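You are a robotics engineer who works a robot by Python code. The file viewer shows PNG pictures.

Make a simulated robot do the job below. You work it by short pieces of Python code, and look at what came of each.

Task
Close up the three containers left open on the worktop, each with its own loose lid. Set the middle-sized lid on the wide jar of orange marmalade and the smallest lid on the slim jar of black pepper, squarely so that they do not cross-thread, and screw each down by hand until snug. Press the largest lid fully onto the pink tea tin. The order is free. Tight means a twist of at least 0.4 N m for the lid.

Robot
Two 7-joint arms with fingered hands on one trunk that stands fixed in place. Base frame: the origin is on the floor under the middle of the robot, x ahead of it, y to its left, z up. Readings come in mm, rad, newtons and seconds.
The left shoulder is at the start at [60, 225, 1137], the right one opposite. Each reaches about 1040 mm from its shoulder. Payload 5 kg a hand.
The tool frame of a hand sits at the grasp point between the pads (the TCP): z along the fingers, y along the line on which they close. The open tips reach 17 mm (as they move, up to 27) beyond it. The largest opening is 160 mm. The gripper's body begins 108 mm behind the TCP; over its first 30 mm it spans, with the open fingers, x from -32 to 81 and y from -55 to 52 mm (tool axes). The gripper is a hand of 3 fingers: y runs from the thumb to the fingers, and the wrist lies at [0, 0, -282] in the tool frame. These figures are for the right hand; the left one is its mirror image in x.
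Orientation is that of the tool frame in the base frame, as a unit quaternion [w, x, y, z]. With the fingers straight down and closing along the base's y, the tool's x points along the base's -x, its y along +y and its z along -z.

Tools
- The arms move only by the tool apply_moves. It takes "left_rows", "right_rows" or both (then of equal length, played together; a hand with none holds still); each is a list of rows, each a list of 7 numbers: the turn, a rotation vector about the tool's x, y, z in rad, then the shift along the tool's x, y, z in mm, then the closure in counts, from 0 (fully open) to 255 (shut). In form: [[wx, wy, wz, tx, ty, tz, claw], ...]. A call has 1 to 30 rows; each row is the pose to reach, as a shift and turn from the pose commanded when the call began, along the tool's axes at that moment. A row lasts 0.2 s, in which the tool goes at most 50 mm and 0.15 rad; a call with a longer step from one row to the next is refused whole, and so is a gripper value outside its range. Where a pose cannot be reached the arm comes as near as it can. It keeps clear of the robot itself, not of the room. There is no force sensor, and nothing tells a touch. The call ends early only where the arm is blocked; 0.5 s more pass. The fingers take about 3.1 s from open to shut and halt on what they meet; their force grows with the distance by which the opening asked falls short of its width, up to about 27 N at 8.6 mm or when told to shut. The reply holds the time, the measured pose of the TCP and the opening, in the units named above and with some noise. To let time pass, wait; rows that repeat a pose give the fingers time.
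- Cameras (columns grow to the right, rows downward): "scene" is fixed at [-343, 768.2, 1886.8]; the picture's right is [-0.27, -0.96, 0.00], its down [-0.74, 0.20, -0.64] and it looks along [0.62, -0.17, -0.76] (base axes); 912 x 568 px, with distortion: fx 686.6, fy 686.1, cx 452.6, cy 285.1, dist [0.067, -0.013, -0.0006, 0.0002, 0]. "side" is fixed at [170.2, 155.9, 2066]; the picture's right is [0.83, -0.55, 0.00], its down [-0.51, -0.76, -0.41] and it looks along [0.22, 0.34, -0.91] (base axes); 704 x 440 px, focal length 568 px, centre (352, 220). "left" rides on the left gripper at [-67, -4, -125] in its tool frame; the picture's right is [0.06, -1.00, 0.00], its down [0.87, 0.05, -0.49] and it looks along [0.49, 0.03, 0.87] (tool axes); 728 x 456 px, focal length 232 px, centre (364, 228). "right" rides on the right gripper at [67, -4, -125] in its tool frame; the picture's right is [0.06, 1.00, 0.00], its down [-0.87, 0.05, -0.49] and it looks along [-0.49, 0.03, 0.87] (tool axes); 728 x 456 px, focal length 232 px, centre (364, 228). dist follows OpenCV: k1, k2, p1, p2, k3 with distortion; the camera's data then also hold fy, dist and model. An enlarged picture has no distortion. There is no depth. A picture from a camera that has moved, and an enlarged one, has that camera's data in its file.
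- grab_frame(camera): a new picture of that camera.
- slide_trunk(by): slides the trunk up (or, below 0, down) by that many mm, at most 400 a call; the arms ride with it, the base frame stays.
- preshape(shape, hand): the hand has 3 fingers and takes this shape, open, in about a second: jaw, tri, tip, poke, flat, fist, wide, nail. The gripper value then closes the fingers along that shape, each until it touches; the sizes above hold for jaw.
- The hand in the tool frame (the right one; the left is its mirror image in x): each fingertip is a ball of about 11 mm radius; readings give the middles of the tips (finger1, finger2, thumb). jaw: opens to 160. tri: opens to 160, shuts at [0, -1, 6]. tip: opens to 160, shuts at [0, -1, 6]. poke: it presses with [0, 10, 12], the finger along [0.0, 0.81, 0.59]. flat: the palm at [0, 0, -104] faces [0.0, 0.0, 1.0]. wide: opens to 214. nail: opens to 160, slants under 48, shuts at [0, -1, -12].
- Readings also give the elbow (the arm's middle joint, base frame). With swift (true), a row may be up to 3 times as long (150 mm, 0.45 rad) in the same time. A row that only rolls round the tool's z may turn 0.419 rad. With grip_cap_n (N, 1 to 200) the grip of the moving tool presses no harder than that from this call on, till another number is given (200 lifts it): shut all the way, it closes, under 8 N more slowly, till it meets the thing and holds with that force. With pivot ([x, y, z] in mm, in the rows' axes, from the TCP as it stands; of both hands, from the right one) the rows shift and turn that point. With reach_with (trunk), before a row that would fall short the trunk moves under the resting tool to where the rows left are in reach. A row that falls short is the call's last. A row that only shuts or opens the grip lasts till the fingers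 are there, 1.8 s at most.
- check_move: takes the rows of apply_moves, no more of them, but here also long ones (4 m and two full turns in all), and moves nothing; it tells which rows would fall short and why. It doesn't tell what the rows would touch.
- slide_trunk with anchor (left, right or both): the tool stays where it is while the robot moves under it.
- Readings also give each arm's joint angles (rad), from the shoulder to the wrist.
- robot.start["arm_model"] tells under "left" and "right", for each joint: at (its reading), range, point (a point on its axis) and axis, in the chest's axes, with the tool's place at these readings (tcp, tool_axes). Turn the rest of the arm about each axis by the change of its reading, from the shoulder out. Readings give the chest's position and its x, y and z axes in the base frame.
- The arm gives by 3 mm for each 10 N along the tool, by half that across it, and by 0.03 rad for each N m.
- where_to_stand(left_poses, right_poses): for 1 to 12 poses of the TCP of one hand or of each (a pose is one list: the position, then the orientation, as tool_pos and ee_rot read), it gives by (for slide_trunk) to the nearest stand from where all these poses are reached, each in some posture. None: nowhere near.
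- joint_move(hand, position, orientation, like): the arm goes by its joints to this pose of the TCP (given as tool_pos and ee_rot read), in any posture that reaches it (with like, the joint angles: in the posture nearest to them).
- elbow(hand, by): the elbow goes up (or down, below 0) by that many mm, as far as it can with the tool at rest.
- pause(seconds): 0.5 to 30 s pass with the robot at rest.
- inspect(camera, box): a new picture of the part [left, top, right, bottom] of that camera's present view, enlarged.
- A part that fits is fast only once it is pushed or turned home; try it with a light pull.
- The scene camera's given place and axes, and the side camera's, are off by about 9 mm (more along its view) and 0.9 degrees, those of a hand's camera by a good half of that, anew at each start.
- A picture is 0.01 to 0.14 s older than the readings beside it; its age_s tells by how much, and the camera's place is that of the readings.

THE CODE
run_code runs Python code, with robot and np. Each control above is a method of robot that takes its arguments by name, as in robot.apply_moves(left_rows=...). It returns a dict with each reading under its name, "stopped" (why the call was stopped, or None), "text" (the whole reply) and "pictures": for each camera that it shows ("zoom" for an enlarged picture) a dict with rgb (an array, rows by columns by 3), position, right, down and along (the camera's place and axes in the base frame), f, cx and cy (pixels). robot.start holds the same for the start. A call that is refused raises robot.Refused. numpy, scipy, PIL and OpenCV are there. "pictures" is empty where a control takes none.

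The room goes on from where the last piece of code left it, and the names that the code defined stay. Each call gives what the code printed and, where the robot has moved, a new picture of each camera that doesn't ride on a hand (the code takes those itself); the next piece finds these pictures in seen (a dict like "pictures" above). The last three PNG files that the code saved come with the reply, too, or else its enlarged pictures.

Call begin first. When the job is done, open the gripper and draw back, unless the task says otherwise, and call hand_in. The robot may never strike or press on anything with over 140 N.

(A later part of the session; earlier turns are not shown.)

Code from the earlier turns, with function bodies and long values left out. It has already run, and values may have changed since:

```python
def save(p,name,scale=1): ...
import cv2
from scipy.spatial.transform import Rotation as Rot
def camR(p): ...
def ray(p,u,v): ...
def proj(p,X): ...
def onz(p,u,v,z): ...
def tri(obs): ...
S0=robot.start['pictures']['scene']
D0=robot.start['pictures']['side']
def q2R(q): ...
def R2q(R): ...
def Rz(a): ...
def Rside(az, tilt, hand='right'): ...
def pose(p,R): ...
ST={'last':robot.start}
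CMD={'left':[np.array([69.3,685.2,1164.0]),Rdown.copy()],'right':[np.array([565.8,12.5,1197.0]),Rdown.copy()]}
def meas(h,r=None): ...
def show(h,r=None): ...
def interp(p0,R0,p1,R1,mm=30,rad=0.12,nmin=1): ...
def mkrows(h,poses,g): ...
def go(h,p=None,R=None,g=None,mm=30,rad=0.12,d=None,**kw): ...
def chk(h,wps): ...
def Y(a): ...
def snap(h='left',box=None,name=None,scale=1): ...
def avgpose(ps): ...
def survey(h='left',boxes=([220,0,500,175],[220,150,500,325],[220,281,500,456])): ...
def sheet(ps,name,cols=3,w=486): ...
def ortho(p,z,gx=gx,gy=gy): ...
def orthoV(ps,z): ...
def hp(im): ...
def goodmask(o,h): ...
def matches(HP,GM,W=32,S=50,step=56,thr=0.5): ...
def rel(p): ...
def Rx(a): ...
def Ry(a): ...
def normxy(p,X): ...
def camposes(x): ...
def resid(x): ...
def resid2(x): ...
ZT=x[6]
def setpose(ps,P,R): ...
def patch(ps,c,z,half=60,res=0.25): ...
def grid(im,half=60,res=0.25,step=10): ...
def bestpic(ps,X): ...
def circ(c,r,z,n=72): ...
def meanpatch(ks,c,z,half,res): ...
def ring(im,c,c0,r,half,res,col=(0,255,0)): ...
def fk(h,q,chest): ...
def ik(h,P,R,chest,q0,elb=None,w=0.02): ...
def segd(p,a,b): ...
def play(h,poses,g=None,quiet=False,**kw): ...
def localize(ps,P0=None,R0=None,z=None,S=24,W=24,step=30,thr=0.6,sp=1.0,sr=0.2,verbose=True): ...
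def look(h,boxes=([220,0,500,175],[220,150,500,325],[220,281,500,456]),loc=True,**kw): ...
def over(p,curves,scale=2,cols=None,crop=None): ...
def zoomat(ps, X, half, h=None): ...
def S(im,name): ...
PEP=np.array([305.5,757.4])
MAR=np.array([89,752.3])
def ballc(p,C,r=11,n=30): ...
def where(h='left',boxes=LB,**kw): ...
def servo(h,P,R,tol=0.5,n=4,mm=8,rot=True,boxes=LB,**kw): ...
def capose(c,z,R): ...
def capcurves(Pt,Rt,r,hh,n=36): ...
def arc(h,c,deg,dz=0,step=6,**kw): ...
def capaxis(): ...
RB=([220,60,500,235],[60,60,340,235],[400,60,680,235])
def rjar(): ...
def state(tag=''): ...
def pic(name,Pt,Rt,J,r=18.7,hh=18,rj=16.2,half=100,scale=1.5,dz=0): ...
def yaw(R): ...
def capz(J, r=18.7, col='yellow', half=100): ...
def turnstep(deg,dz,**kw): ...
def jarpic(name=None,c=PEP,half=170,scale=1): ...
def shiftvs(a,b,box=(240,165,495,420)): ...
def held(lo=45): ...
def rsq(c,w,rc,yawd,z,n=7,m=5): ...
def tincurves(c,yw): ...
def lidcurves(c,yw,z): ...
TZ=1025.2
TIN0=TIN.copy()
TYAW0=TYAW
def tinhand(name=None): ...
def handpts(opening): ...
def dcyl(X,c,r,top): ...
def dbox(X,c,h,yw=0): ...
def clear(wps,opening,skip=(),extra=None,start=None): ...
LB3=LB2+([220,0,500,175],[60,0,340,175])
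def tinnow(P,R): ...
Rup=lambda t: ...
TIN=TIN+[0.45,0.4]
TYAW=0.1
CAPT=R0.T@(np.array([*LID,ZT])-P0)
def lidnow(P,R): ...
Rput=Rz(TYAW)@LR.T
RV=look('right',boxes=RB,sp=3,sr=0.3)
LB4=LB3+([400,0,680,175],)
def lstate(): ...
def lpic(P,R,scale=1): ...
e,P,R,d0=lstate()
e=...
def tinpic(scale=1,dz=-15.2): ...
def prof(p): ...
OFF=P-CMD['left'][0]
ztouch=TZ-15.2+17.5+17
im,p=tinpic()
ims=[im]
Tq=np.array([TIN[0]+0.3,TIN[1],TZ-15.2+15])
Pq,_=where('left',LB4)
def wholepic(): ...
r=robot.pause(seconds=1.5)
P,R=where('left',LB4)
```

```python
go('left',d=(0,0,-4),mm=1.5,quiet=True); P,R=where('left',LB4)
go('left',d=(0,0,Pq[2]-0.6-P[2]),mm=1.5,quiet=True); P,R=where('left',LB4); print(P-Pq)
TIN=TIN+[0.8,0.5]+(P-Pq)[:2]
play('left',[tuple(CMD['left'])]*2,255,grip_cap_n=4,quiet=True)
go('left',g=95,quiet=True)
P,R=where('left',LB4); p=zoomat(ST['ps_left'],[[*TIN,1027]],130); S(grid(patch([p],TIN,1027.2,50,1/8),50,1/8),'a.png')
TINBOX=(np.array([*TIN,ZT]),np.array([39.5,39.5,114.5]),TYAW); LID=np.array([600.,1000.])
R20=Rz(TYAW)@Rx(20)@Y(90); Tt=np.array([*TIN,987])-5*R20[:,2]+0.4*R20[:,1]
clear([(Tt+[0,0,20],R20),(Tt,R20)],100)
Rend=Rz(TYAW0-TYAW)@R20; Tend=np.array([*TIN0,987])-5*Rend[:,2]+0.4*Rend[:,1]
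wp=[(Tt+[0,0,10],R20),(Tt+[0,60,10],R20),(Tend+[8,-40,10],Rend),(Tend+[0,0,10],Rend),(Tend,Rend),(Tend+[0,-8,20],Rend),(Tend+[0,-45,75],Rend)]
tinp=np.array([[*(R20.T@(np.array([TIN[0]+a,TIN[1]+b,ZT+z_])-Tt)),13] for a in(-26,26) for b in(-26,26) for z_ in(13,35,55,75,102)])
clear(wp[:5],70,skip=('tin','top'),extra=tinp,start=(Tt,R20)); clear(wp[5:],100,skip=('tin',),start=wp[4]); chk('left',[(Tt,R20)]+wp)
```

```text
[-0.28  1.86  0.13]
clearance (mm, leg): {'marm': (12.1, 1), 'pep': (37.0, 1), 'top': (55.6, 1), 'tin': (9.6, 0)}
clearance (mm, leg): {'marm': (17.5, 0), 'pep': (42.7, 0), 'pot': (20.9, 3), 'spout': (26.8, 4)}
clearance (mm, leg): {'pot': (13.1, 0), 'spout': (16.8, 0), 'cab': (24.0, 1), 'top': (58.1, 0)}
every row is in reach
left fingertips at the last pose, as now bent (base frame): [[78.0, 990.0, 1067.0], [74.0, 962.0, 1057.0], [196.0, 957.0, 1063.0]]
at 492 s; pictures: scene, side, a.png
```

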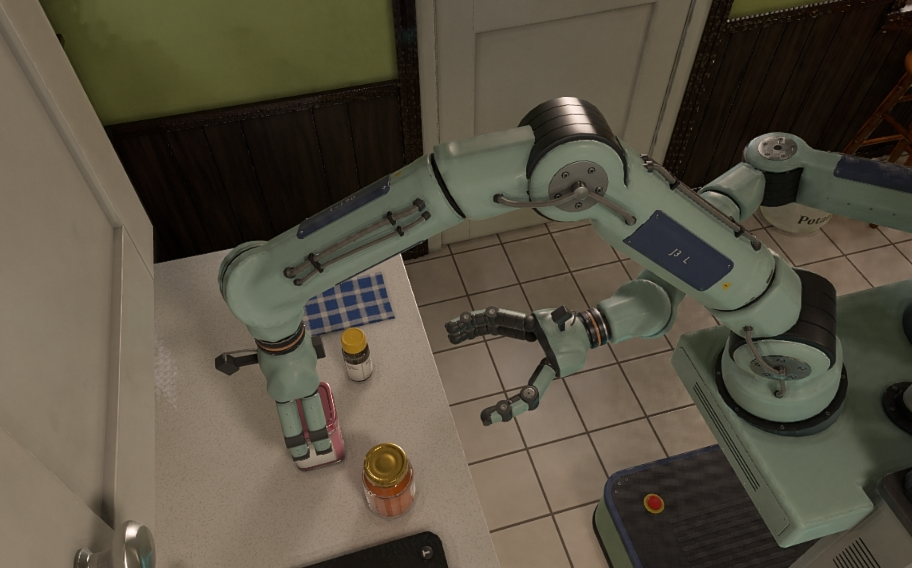

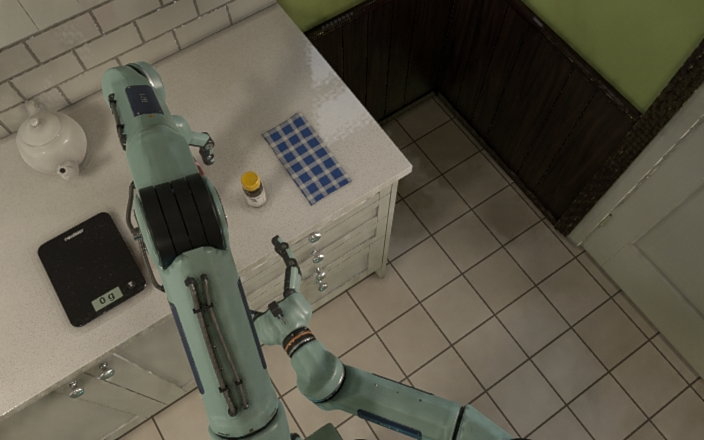

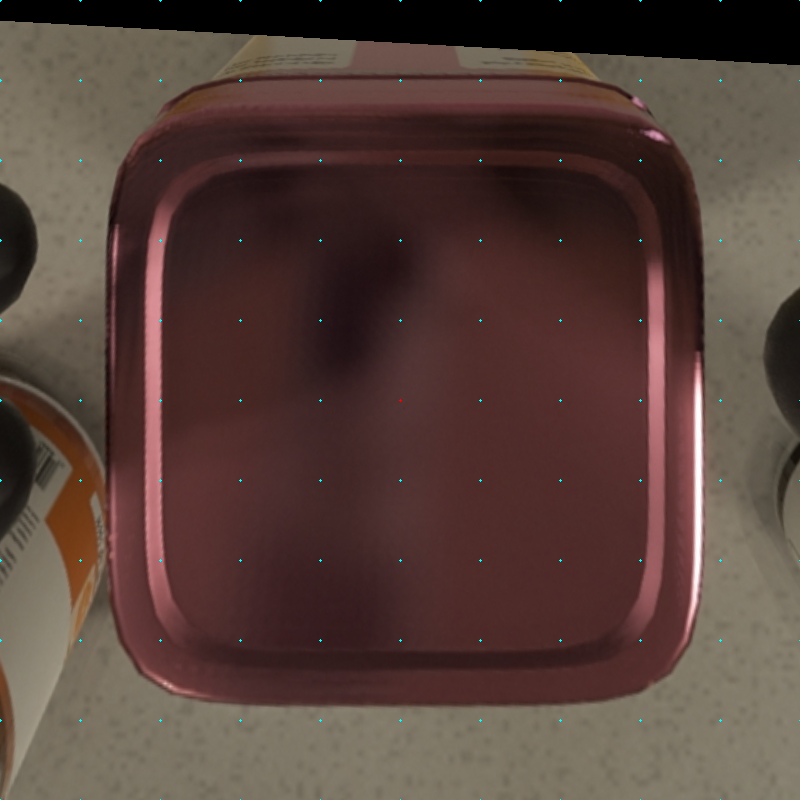

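```python
TIN=TIN+[0.6,-1.1]; TINBOX=(np.array([*TIN,ZT]),np.array([39.5,39.5,114.5]),TYAW)
Tt=np.array([*TIN,980])-5*R20[:,2]+0.4*R20[:,1]
out=clear([(Tt+[0,0,25],R20),(Tt,R20)],100); assert min(v[0] for v in out.values())>5
go('left',Tt+[0,0,25]-OFF,R20,mm=6,rad=0.05,quiet=True)
Pt,Rt=servo('left',Tt,R20,tol=1.2,n=2,mm=6,boxes=LB4)
go('left',g=112,quiet=True)
play('left',[tuple(CMD['left'])]*2,255,grip_cap_n=4); r=play('left',[tuple(CMD['left'])]*2,255,grip_cap_n=15); print(r['left_fingertips'])
P,R=where('left',LB4); TR=R.T@Rz(TYAW); TO=R.T@(np.array([*TIN,ZT])-P); OFF=P-CMD['left'][0]
Rg_=CMD['left'][1].copy(); Rend=Rz(TYAW0-TYAW)@Rg_; Tend=np.array([*TIN0,ZT])-Rend@TO-OFF; C0=CMD['left'][0].copy()
wp=[(C0+[0,0,10],Rg_),(C0+[0,60,10],Rg_),(Tend+[8,-40,10],Rend),(Tend+[0,0,10],Rend)]
tinp=np.array([[*(TO+TR@np.array([a,b,z_])),13] for a in(-26,26) for b in(-26,26) for z_ in(13,35,55,75,102)])
out=clear(wp,70,skip=('tin','top'),extra=tinp); assert min(v[0] for v in out.values())>5
for i,(P_,R_) in enumerate(wp):
    go('left',P_,R_,mm=3 if i==0 else 8,rad=0.05,quiet=True)
    if ST['last']['left_opening']<60: raise RuntimeError('lost')
go('left',d=(0,0,-5),mm=2.5,quiet=True); P,R=where('left',LB4); B=P+R@TO; print(B)
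go('left',d=(TIN0[0]-B[0],TIN0[1]-B[1],ZT-0.8-B[2]),mm=1.5); P,R=where('left',LB4); B=P+R@TO; print(B,TIN0)
RV=look('right',boxes=RB,sp=3,sr=0.3)
p=zoomat(RV,[[*TIN0,985]],80); S(over(p,lidcurves(TIN0,TYAW0,TZ-15.2)+tincurves(TIN0,TYAW0)[2:],1.6),'a.png')
```

```text
clearance (mm, leg): {'marm': (7.5, 1), 'pep': (32.8, 1), 'top': (48.6, 1), 'tin': (9.6, 0)}
  servo err [  1.67  -0.4  -27.4 ] [ 0.08 -0.11  0.05]
  servo err [1.12 0.16 0.38] [ 0.15 -0.18  0.02]
left t 497.9 p [194.  840.2 982.6] dp [-0.69  1.22  1.61] dR(deg) [-0.05  0.09 -0.17] open 70.4 q [0.824, 0.314, -0.576, 1.761, -0.115, 0.501, 1.689] elb [149.0, 473.4, 1475.7] chest 1168.1 stop None
left t 498.5 p [194.  840.2 982.6] dp [-0.69  1.22  1.61] dR(deg) [-0.13  0.01 -0.18] open 68.3 q [0.824, 0.314, -0.576, 1.761, -0.115, 0.501, 1.689] elb [149.0, 473.4, 1475.7] chest 1168.1 stop None
[[-15.1, 43.9, 5.7], [14.6, 44.5, 5.4], [0.8, -47.2, 5.0]]
clearance (mm, leg): {'marm': (11.5, 0), 'pep': (37.0, 0), 'pot': (21.0, 3), 'spout': (26.5, 3)}
[ 136.37 1007.66  918.65]
left t 508.1 p [ 131.  1012.3  982.6] dp [-2.21  1.19  2.27] dR(deg) [0.17 0.08 0.04] open 68.3 q [1.312, 0.649, -0.323, 1.016, 0.026, 0.941, 1.114] elb [115.8, 577.5, 1354.0] chest 1167.8 stop None
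[ 134.74 1010.55  913.63] [ 135.2 1010.3]
localize n 219 corr [-0.43  2.39 -0.17 -0.01 -0.03  0.01] medres 0.03
at 508 s; pictures: scene, side, a.png
```

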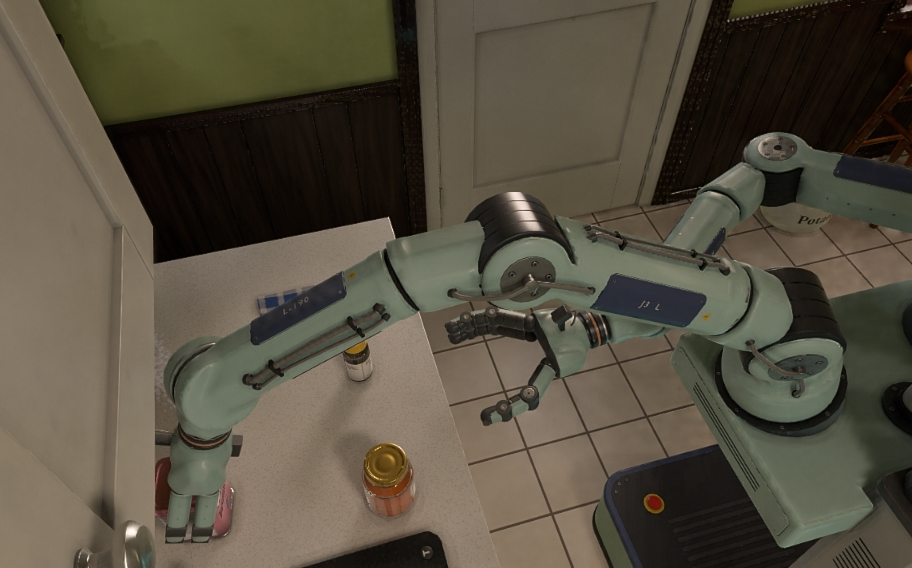

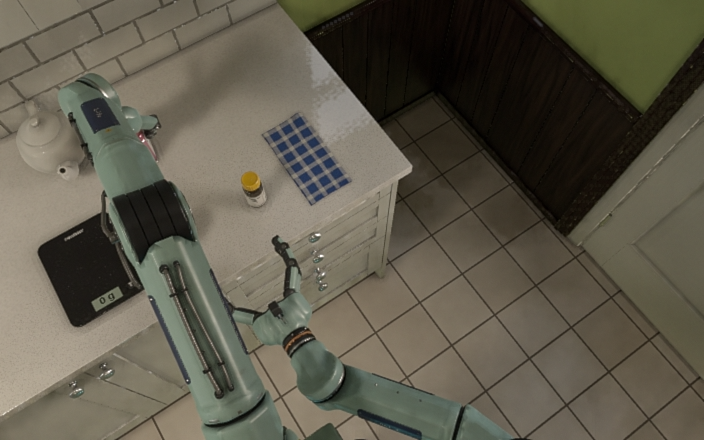

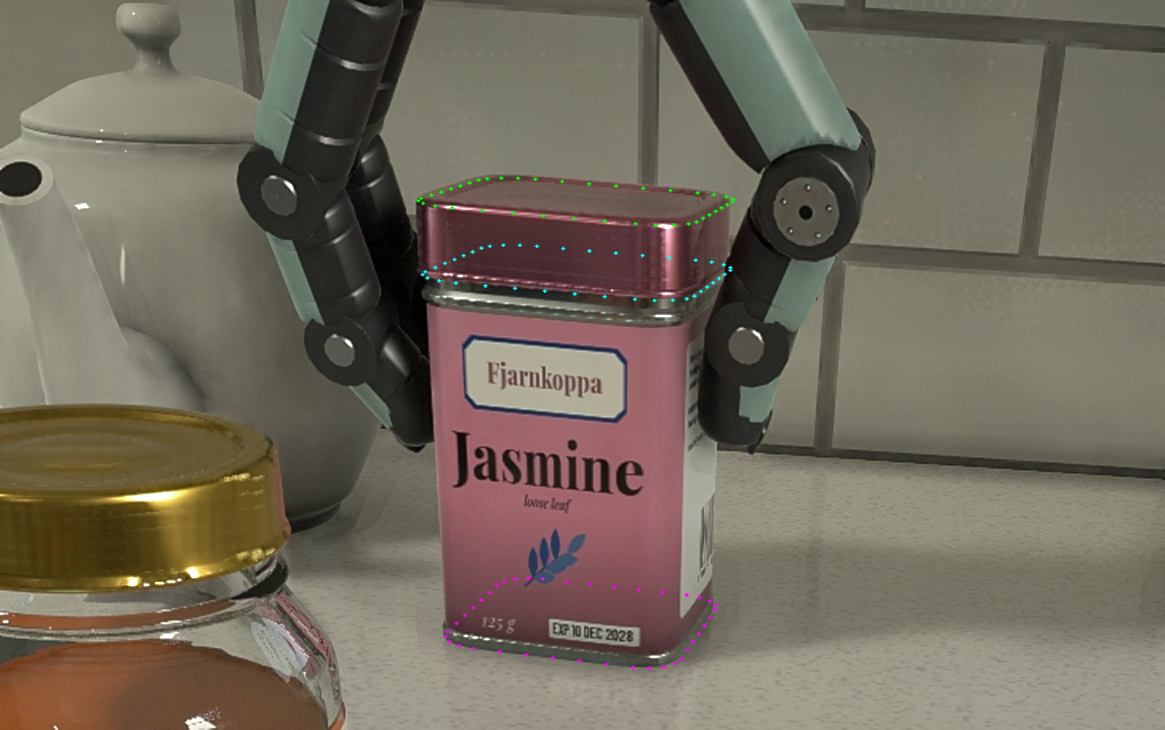

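```python
TIN=B[:2].copy(); TYAW=TYAW0; TINBOX=(np.array([*TIN,ZT]),np.array([39.5,39.5,114.5]),TYAW)
play('left',[tuple(CMD['left'])]*2,255,grip_cap_n=4,quiet=True)
go('left',g=92,quiet=True)
C0=CMD['left'][0].copy(); Rb=Rz(TYAW)@Rx(30)@Y(90); back=Rz(TYAW)@np.array([0,-1.,0])
wp=[(C0+25*back+[0,0,30],CMD['left'][1]),(C0+70*back+[0,0,75],Rb),((160,860,1090),Rb),((190,720,1130),Y(90))]
out=clear(wp,102,start=(C0+OFF,CMD['left'][1])); assert min(v[0] for v in out.values())>5
for P_,R_ in wp: go('left',P_,R_,mm=12,rad=0.07,quiet=True)
go('left',(190,680,1170),g=0,grip_cap_n=200)
go('right',(230,540,1010),Rside(95,8),g=0,mm=20)
RV=look('right',boxes=RB,sp=3,sr=0.3)
p=zoomat(RV,[[195,800,975]],150); S(over(p,[circ(MAR,29.2,1018.4,48),circ(PEP,18.7,1016,36)]+lidcurves(TIN0,TYAW0,TZ-15.2)[:1],2),'a.png')
ims=[zoomat(RV,[[*MAR,1000]],60),zoomat(RV,[[*PEP,1000]],50),zoomat(RV,[[*TIN0,1005]],45),snap('scene',[130,300,470,513])]
sheet([over(i,[],1) for i in ims],'b.png',cols=2,w=728)
F=snap('scene'); d=np.abs(F['rgb'].astype(int)-S0['rgb'].astype(int)).sum(2)
F2=snap('side'); sheet([D0,F2],'c.png',cols=2,w=704)
```

```text
clearance (mm, leg): {'pot': (9.6, 0), 'spout': (11.5, 0), 'top': (49.7, 0), 'tin': (8.5, 0)}
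left t 519.5 p [ 189.7  681.5 1171.5] dp [-0.3  1.5  1.5] dR(deg) [ 0.08 -0.08  0.16] open 134.9 q [0.792, -0.103, -0.365, 1.717, -0.592, 1.421, 1.614] elb [45.9, 366.4, 1548.0] chest 1167.8 stop None
right t 520.6 p [ 229.2  539.3 1010.4] dp [-0.8 -0.7  0.4] dR(deg) [-0.21  0.05 -0.01] open 159.7 q [-0.311, 1.803, 1.04, 1.777, -0.014, -0.59, 0.243] elb [418.5, -46.3, 1114.0] chest 1167.8 stop None
localize n 245 corr [ 0.13  4.14 -0.96  0.1  -0.   -0.01] medres 0.02
at 521 s; pictures: scene, side, a.png, b.png, c.png
```

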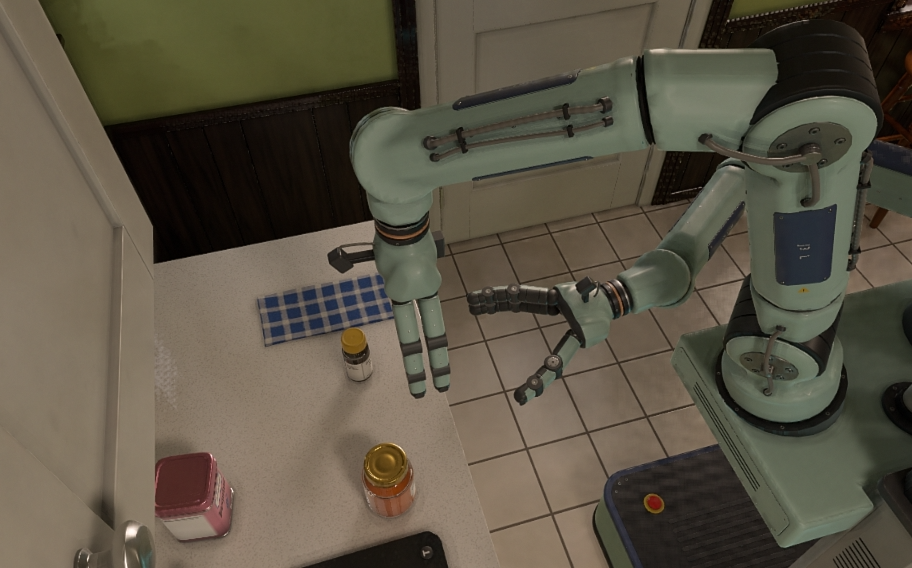

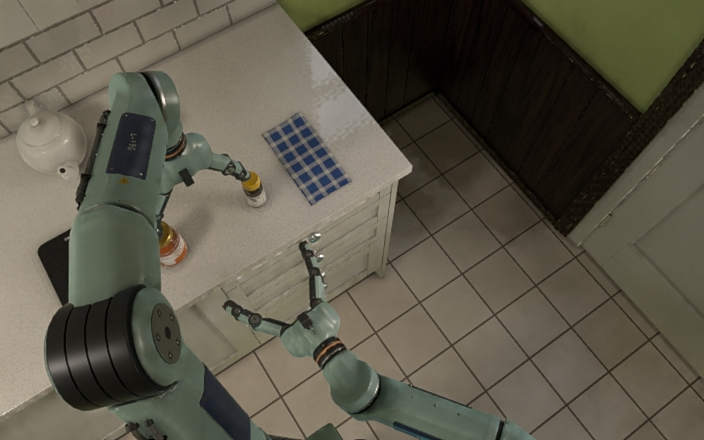

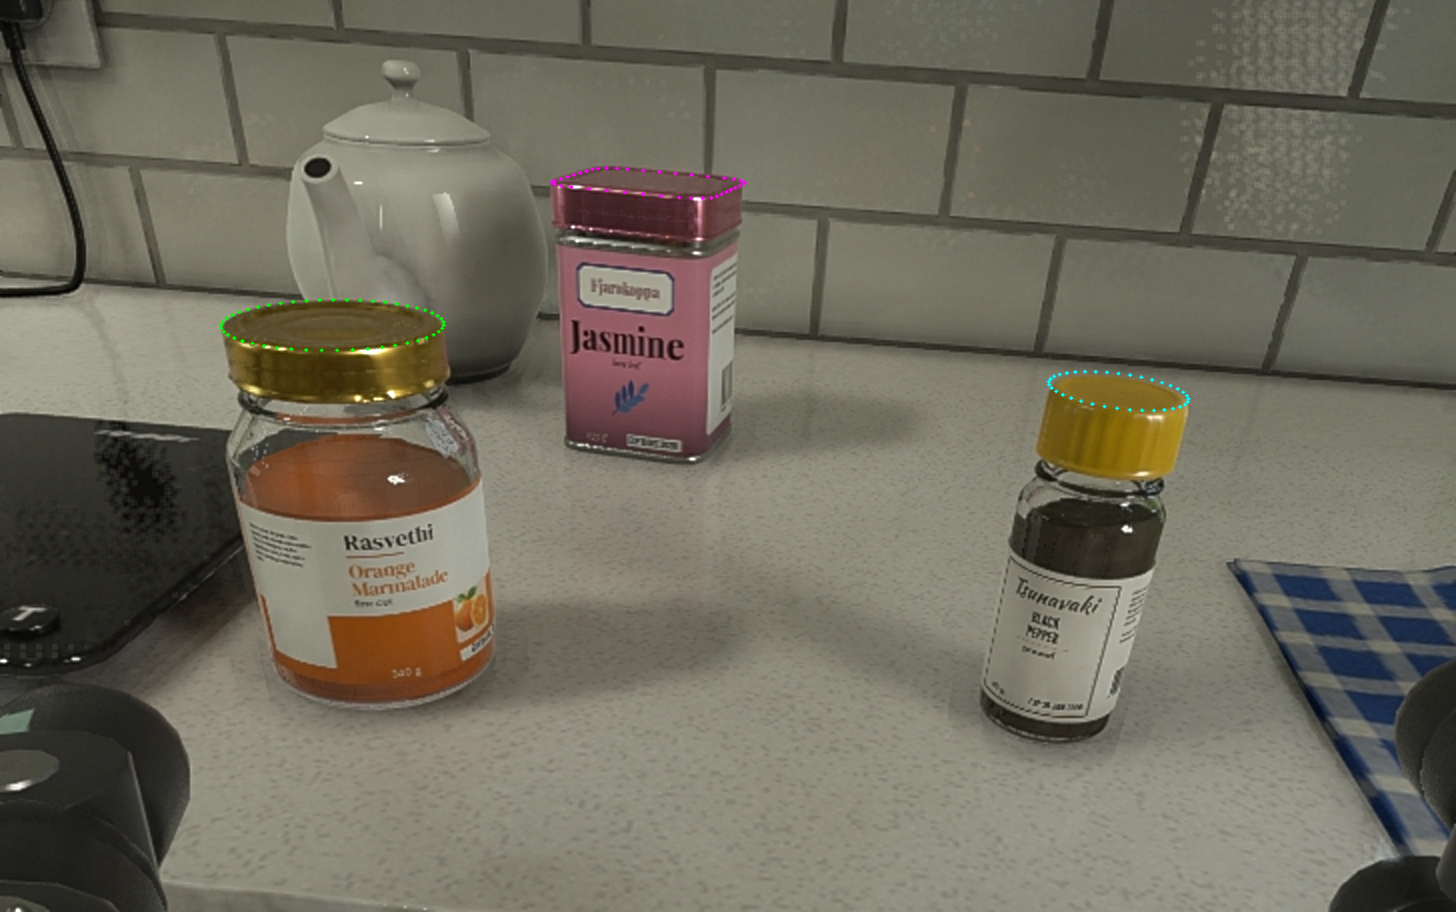

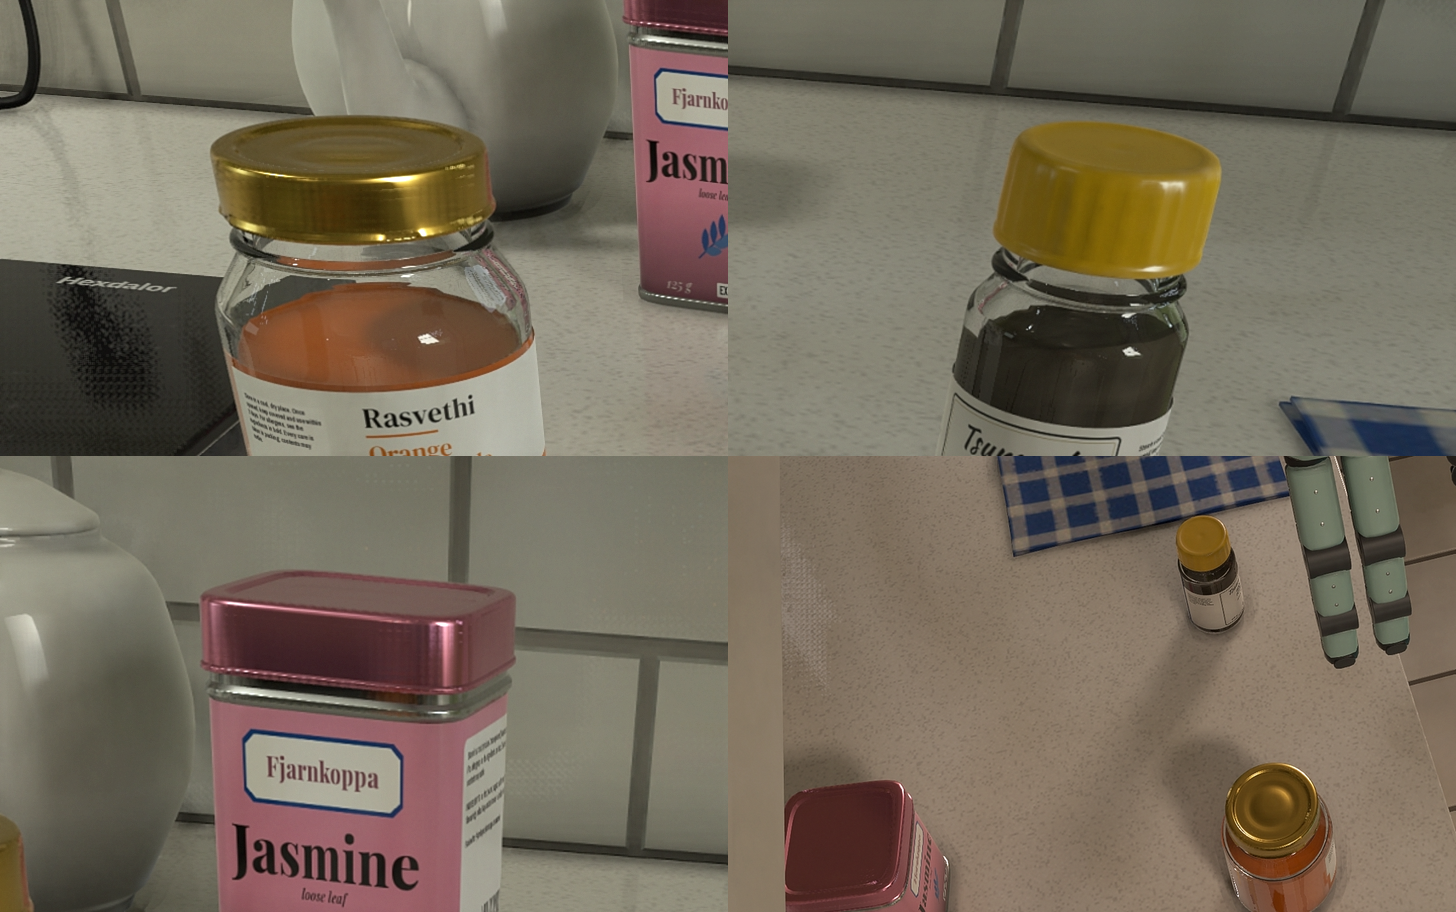

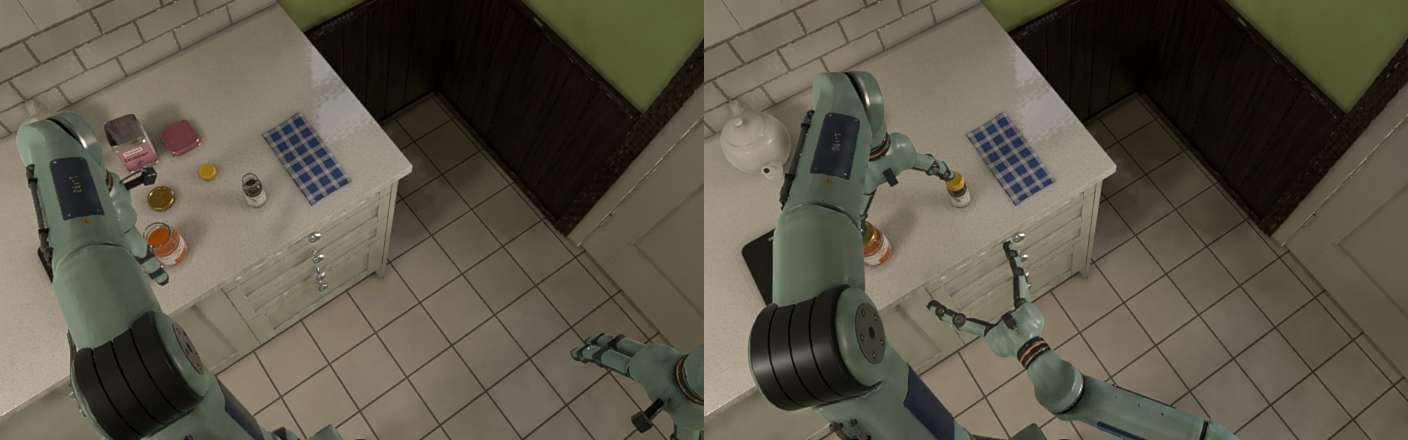

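Request:
hand_in()

```text
Handed in.
```

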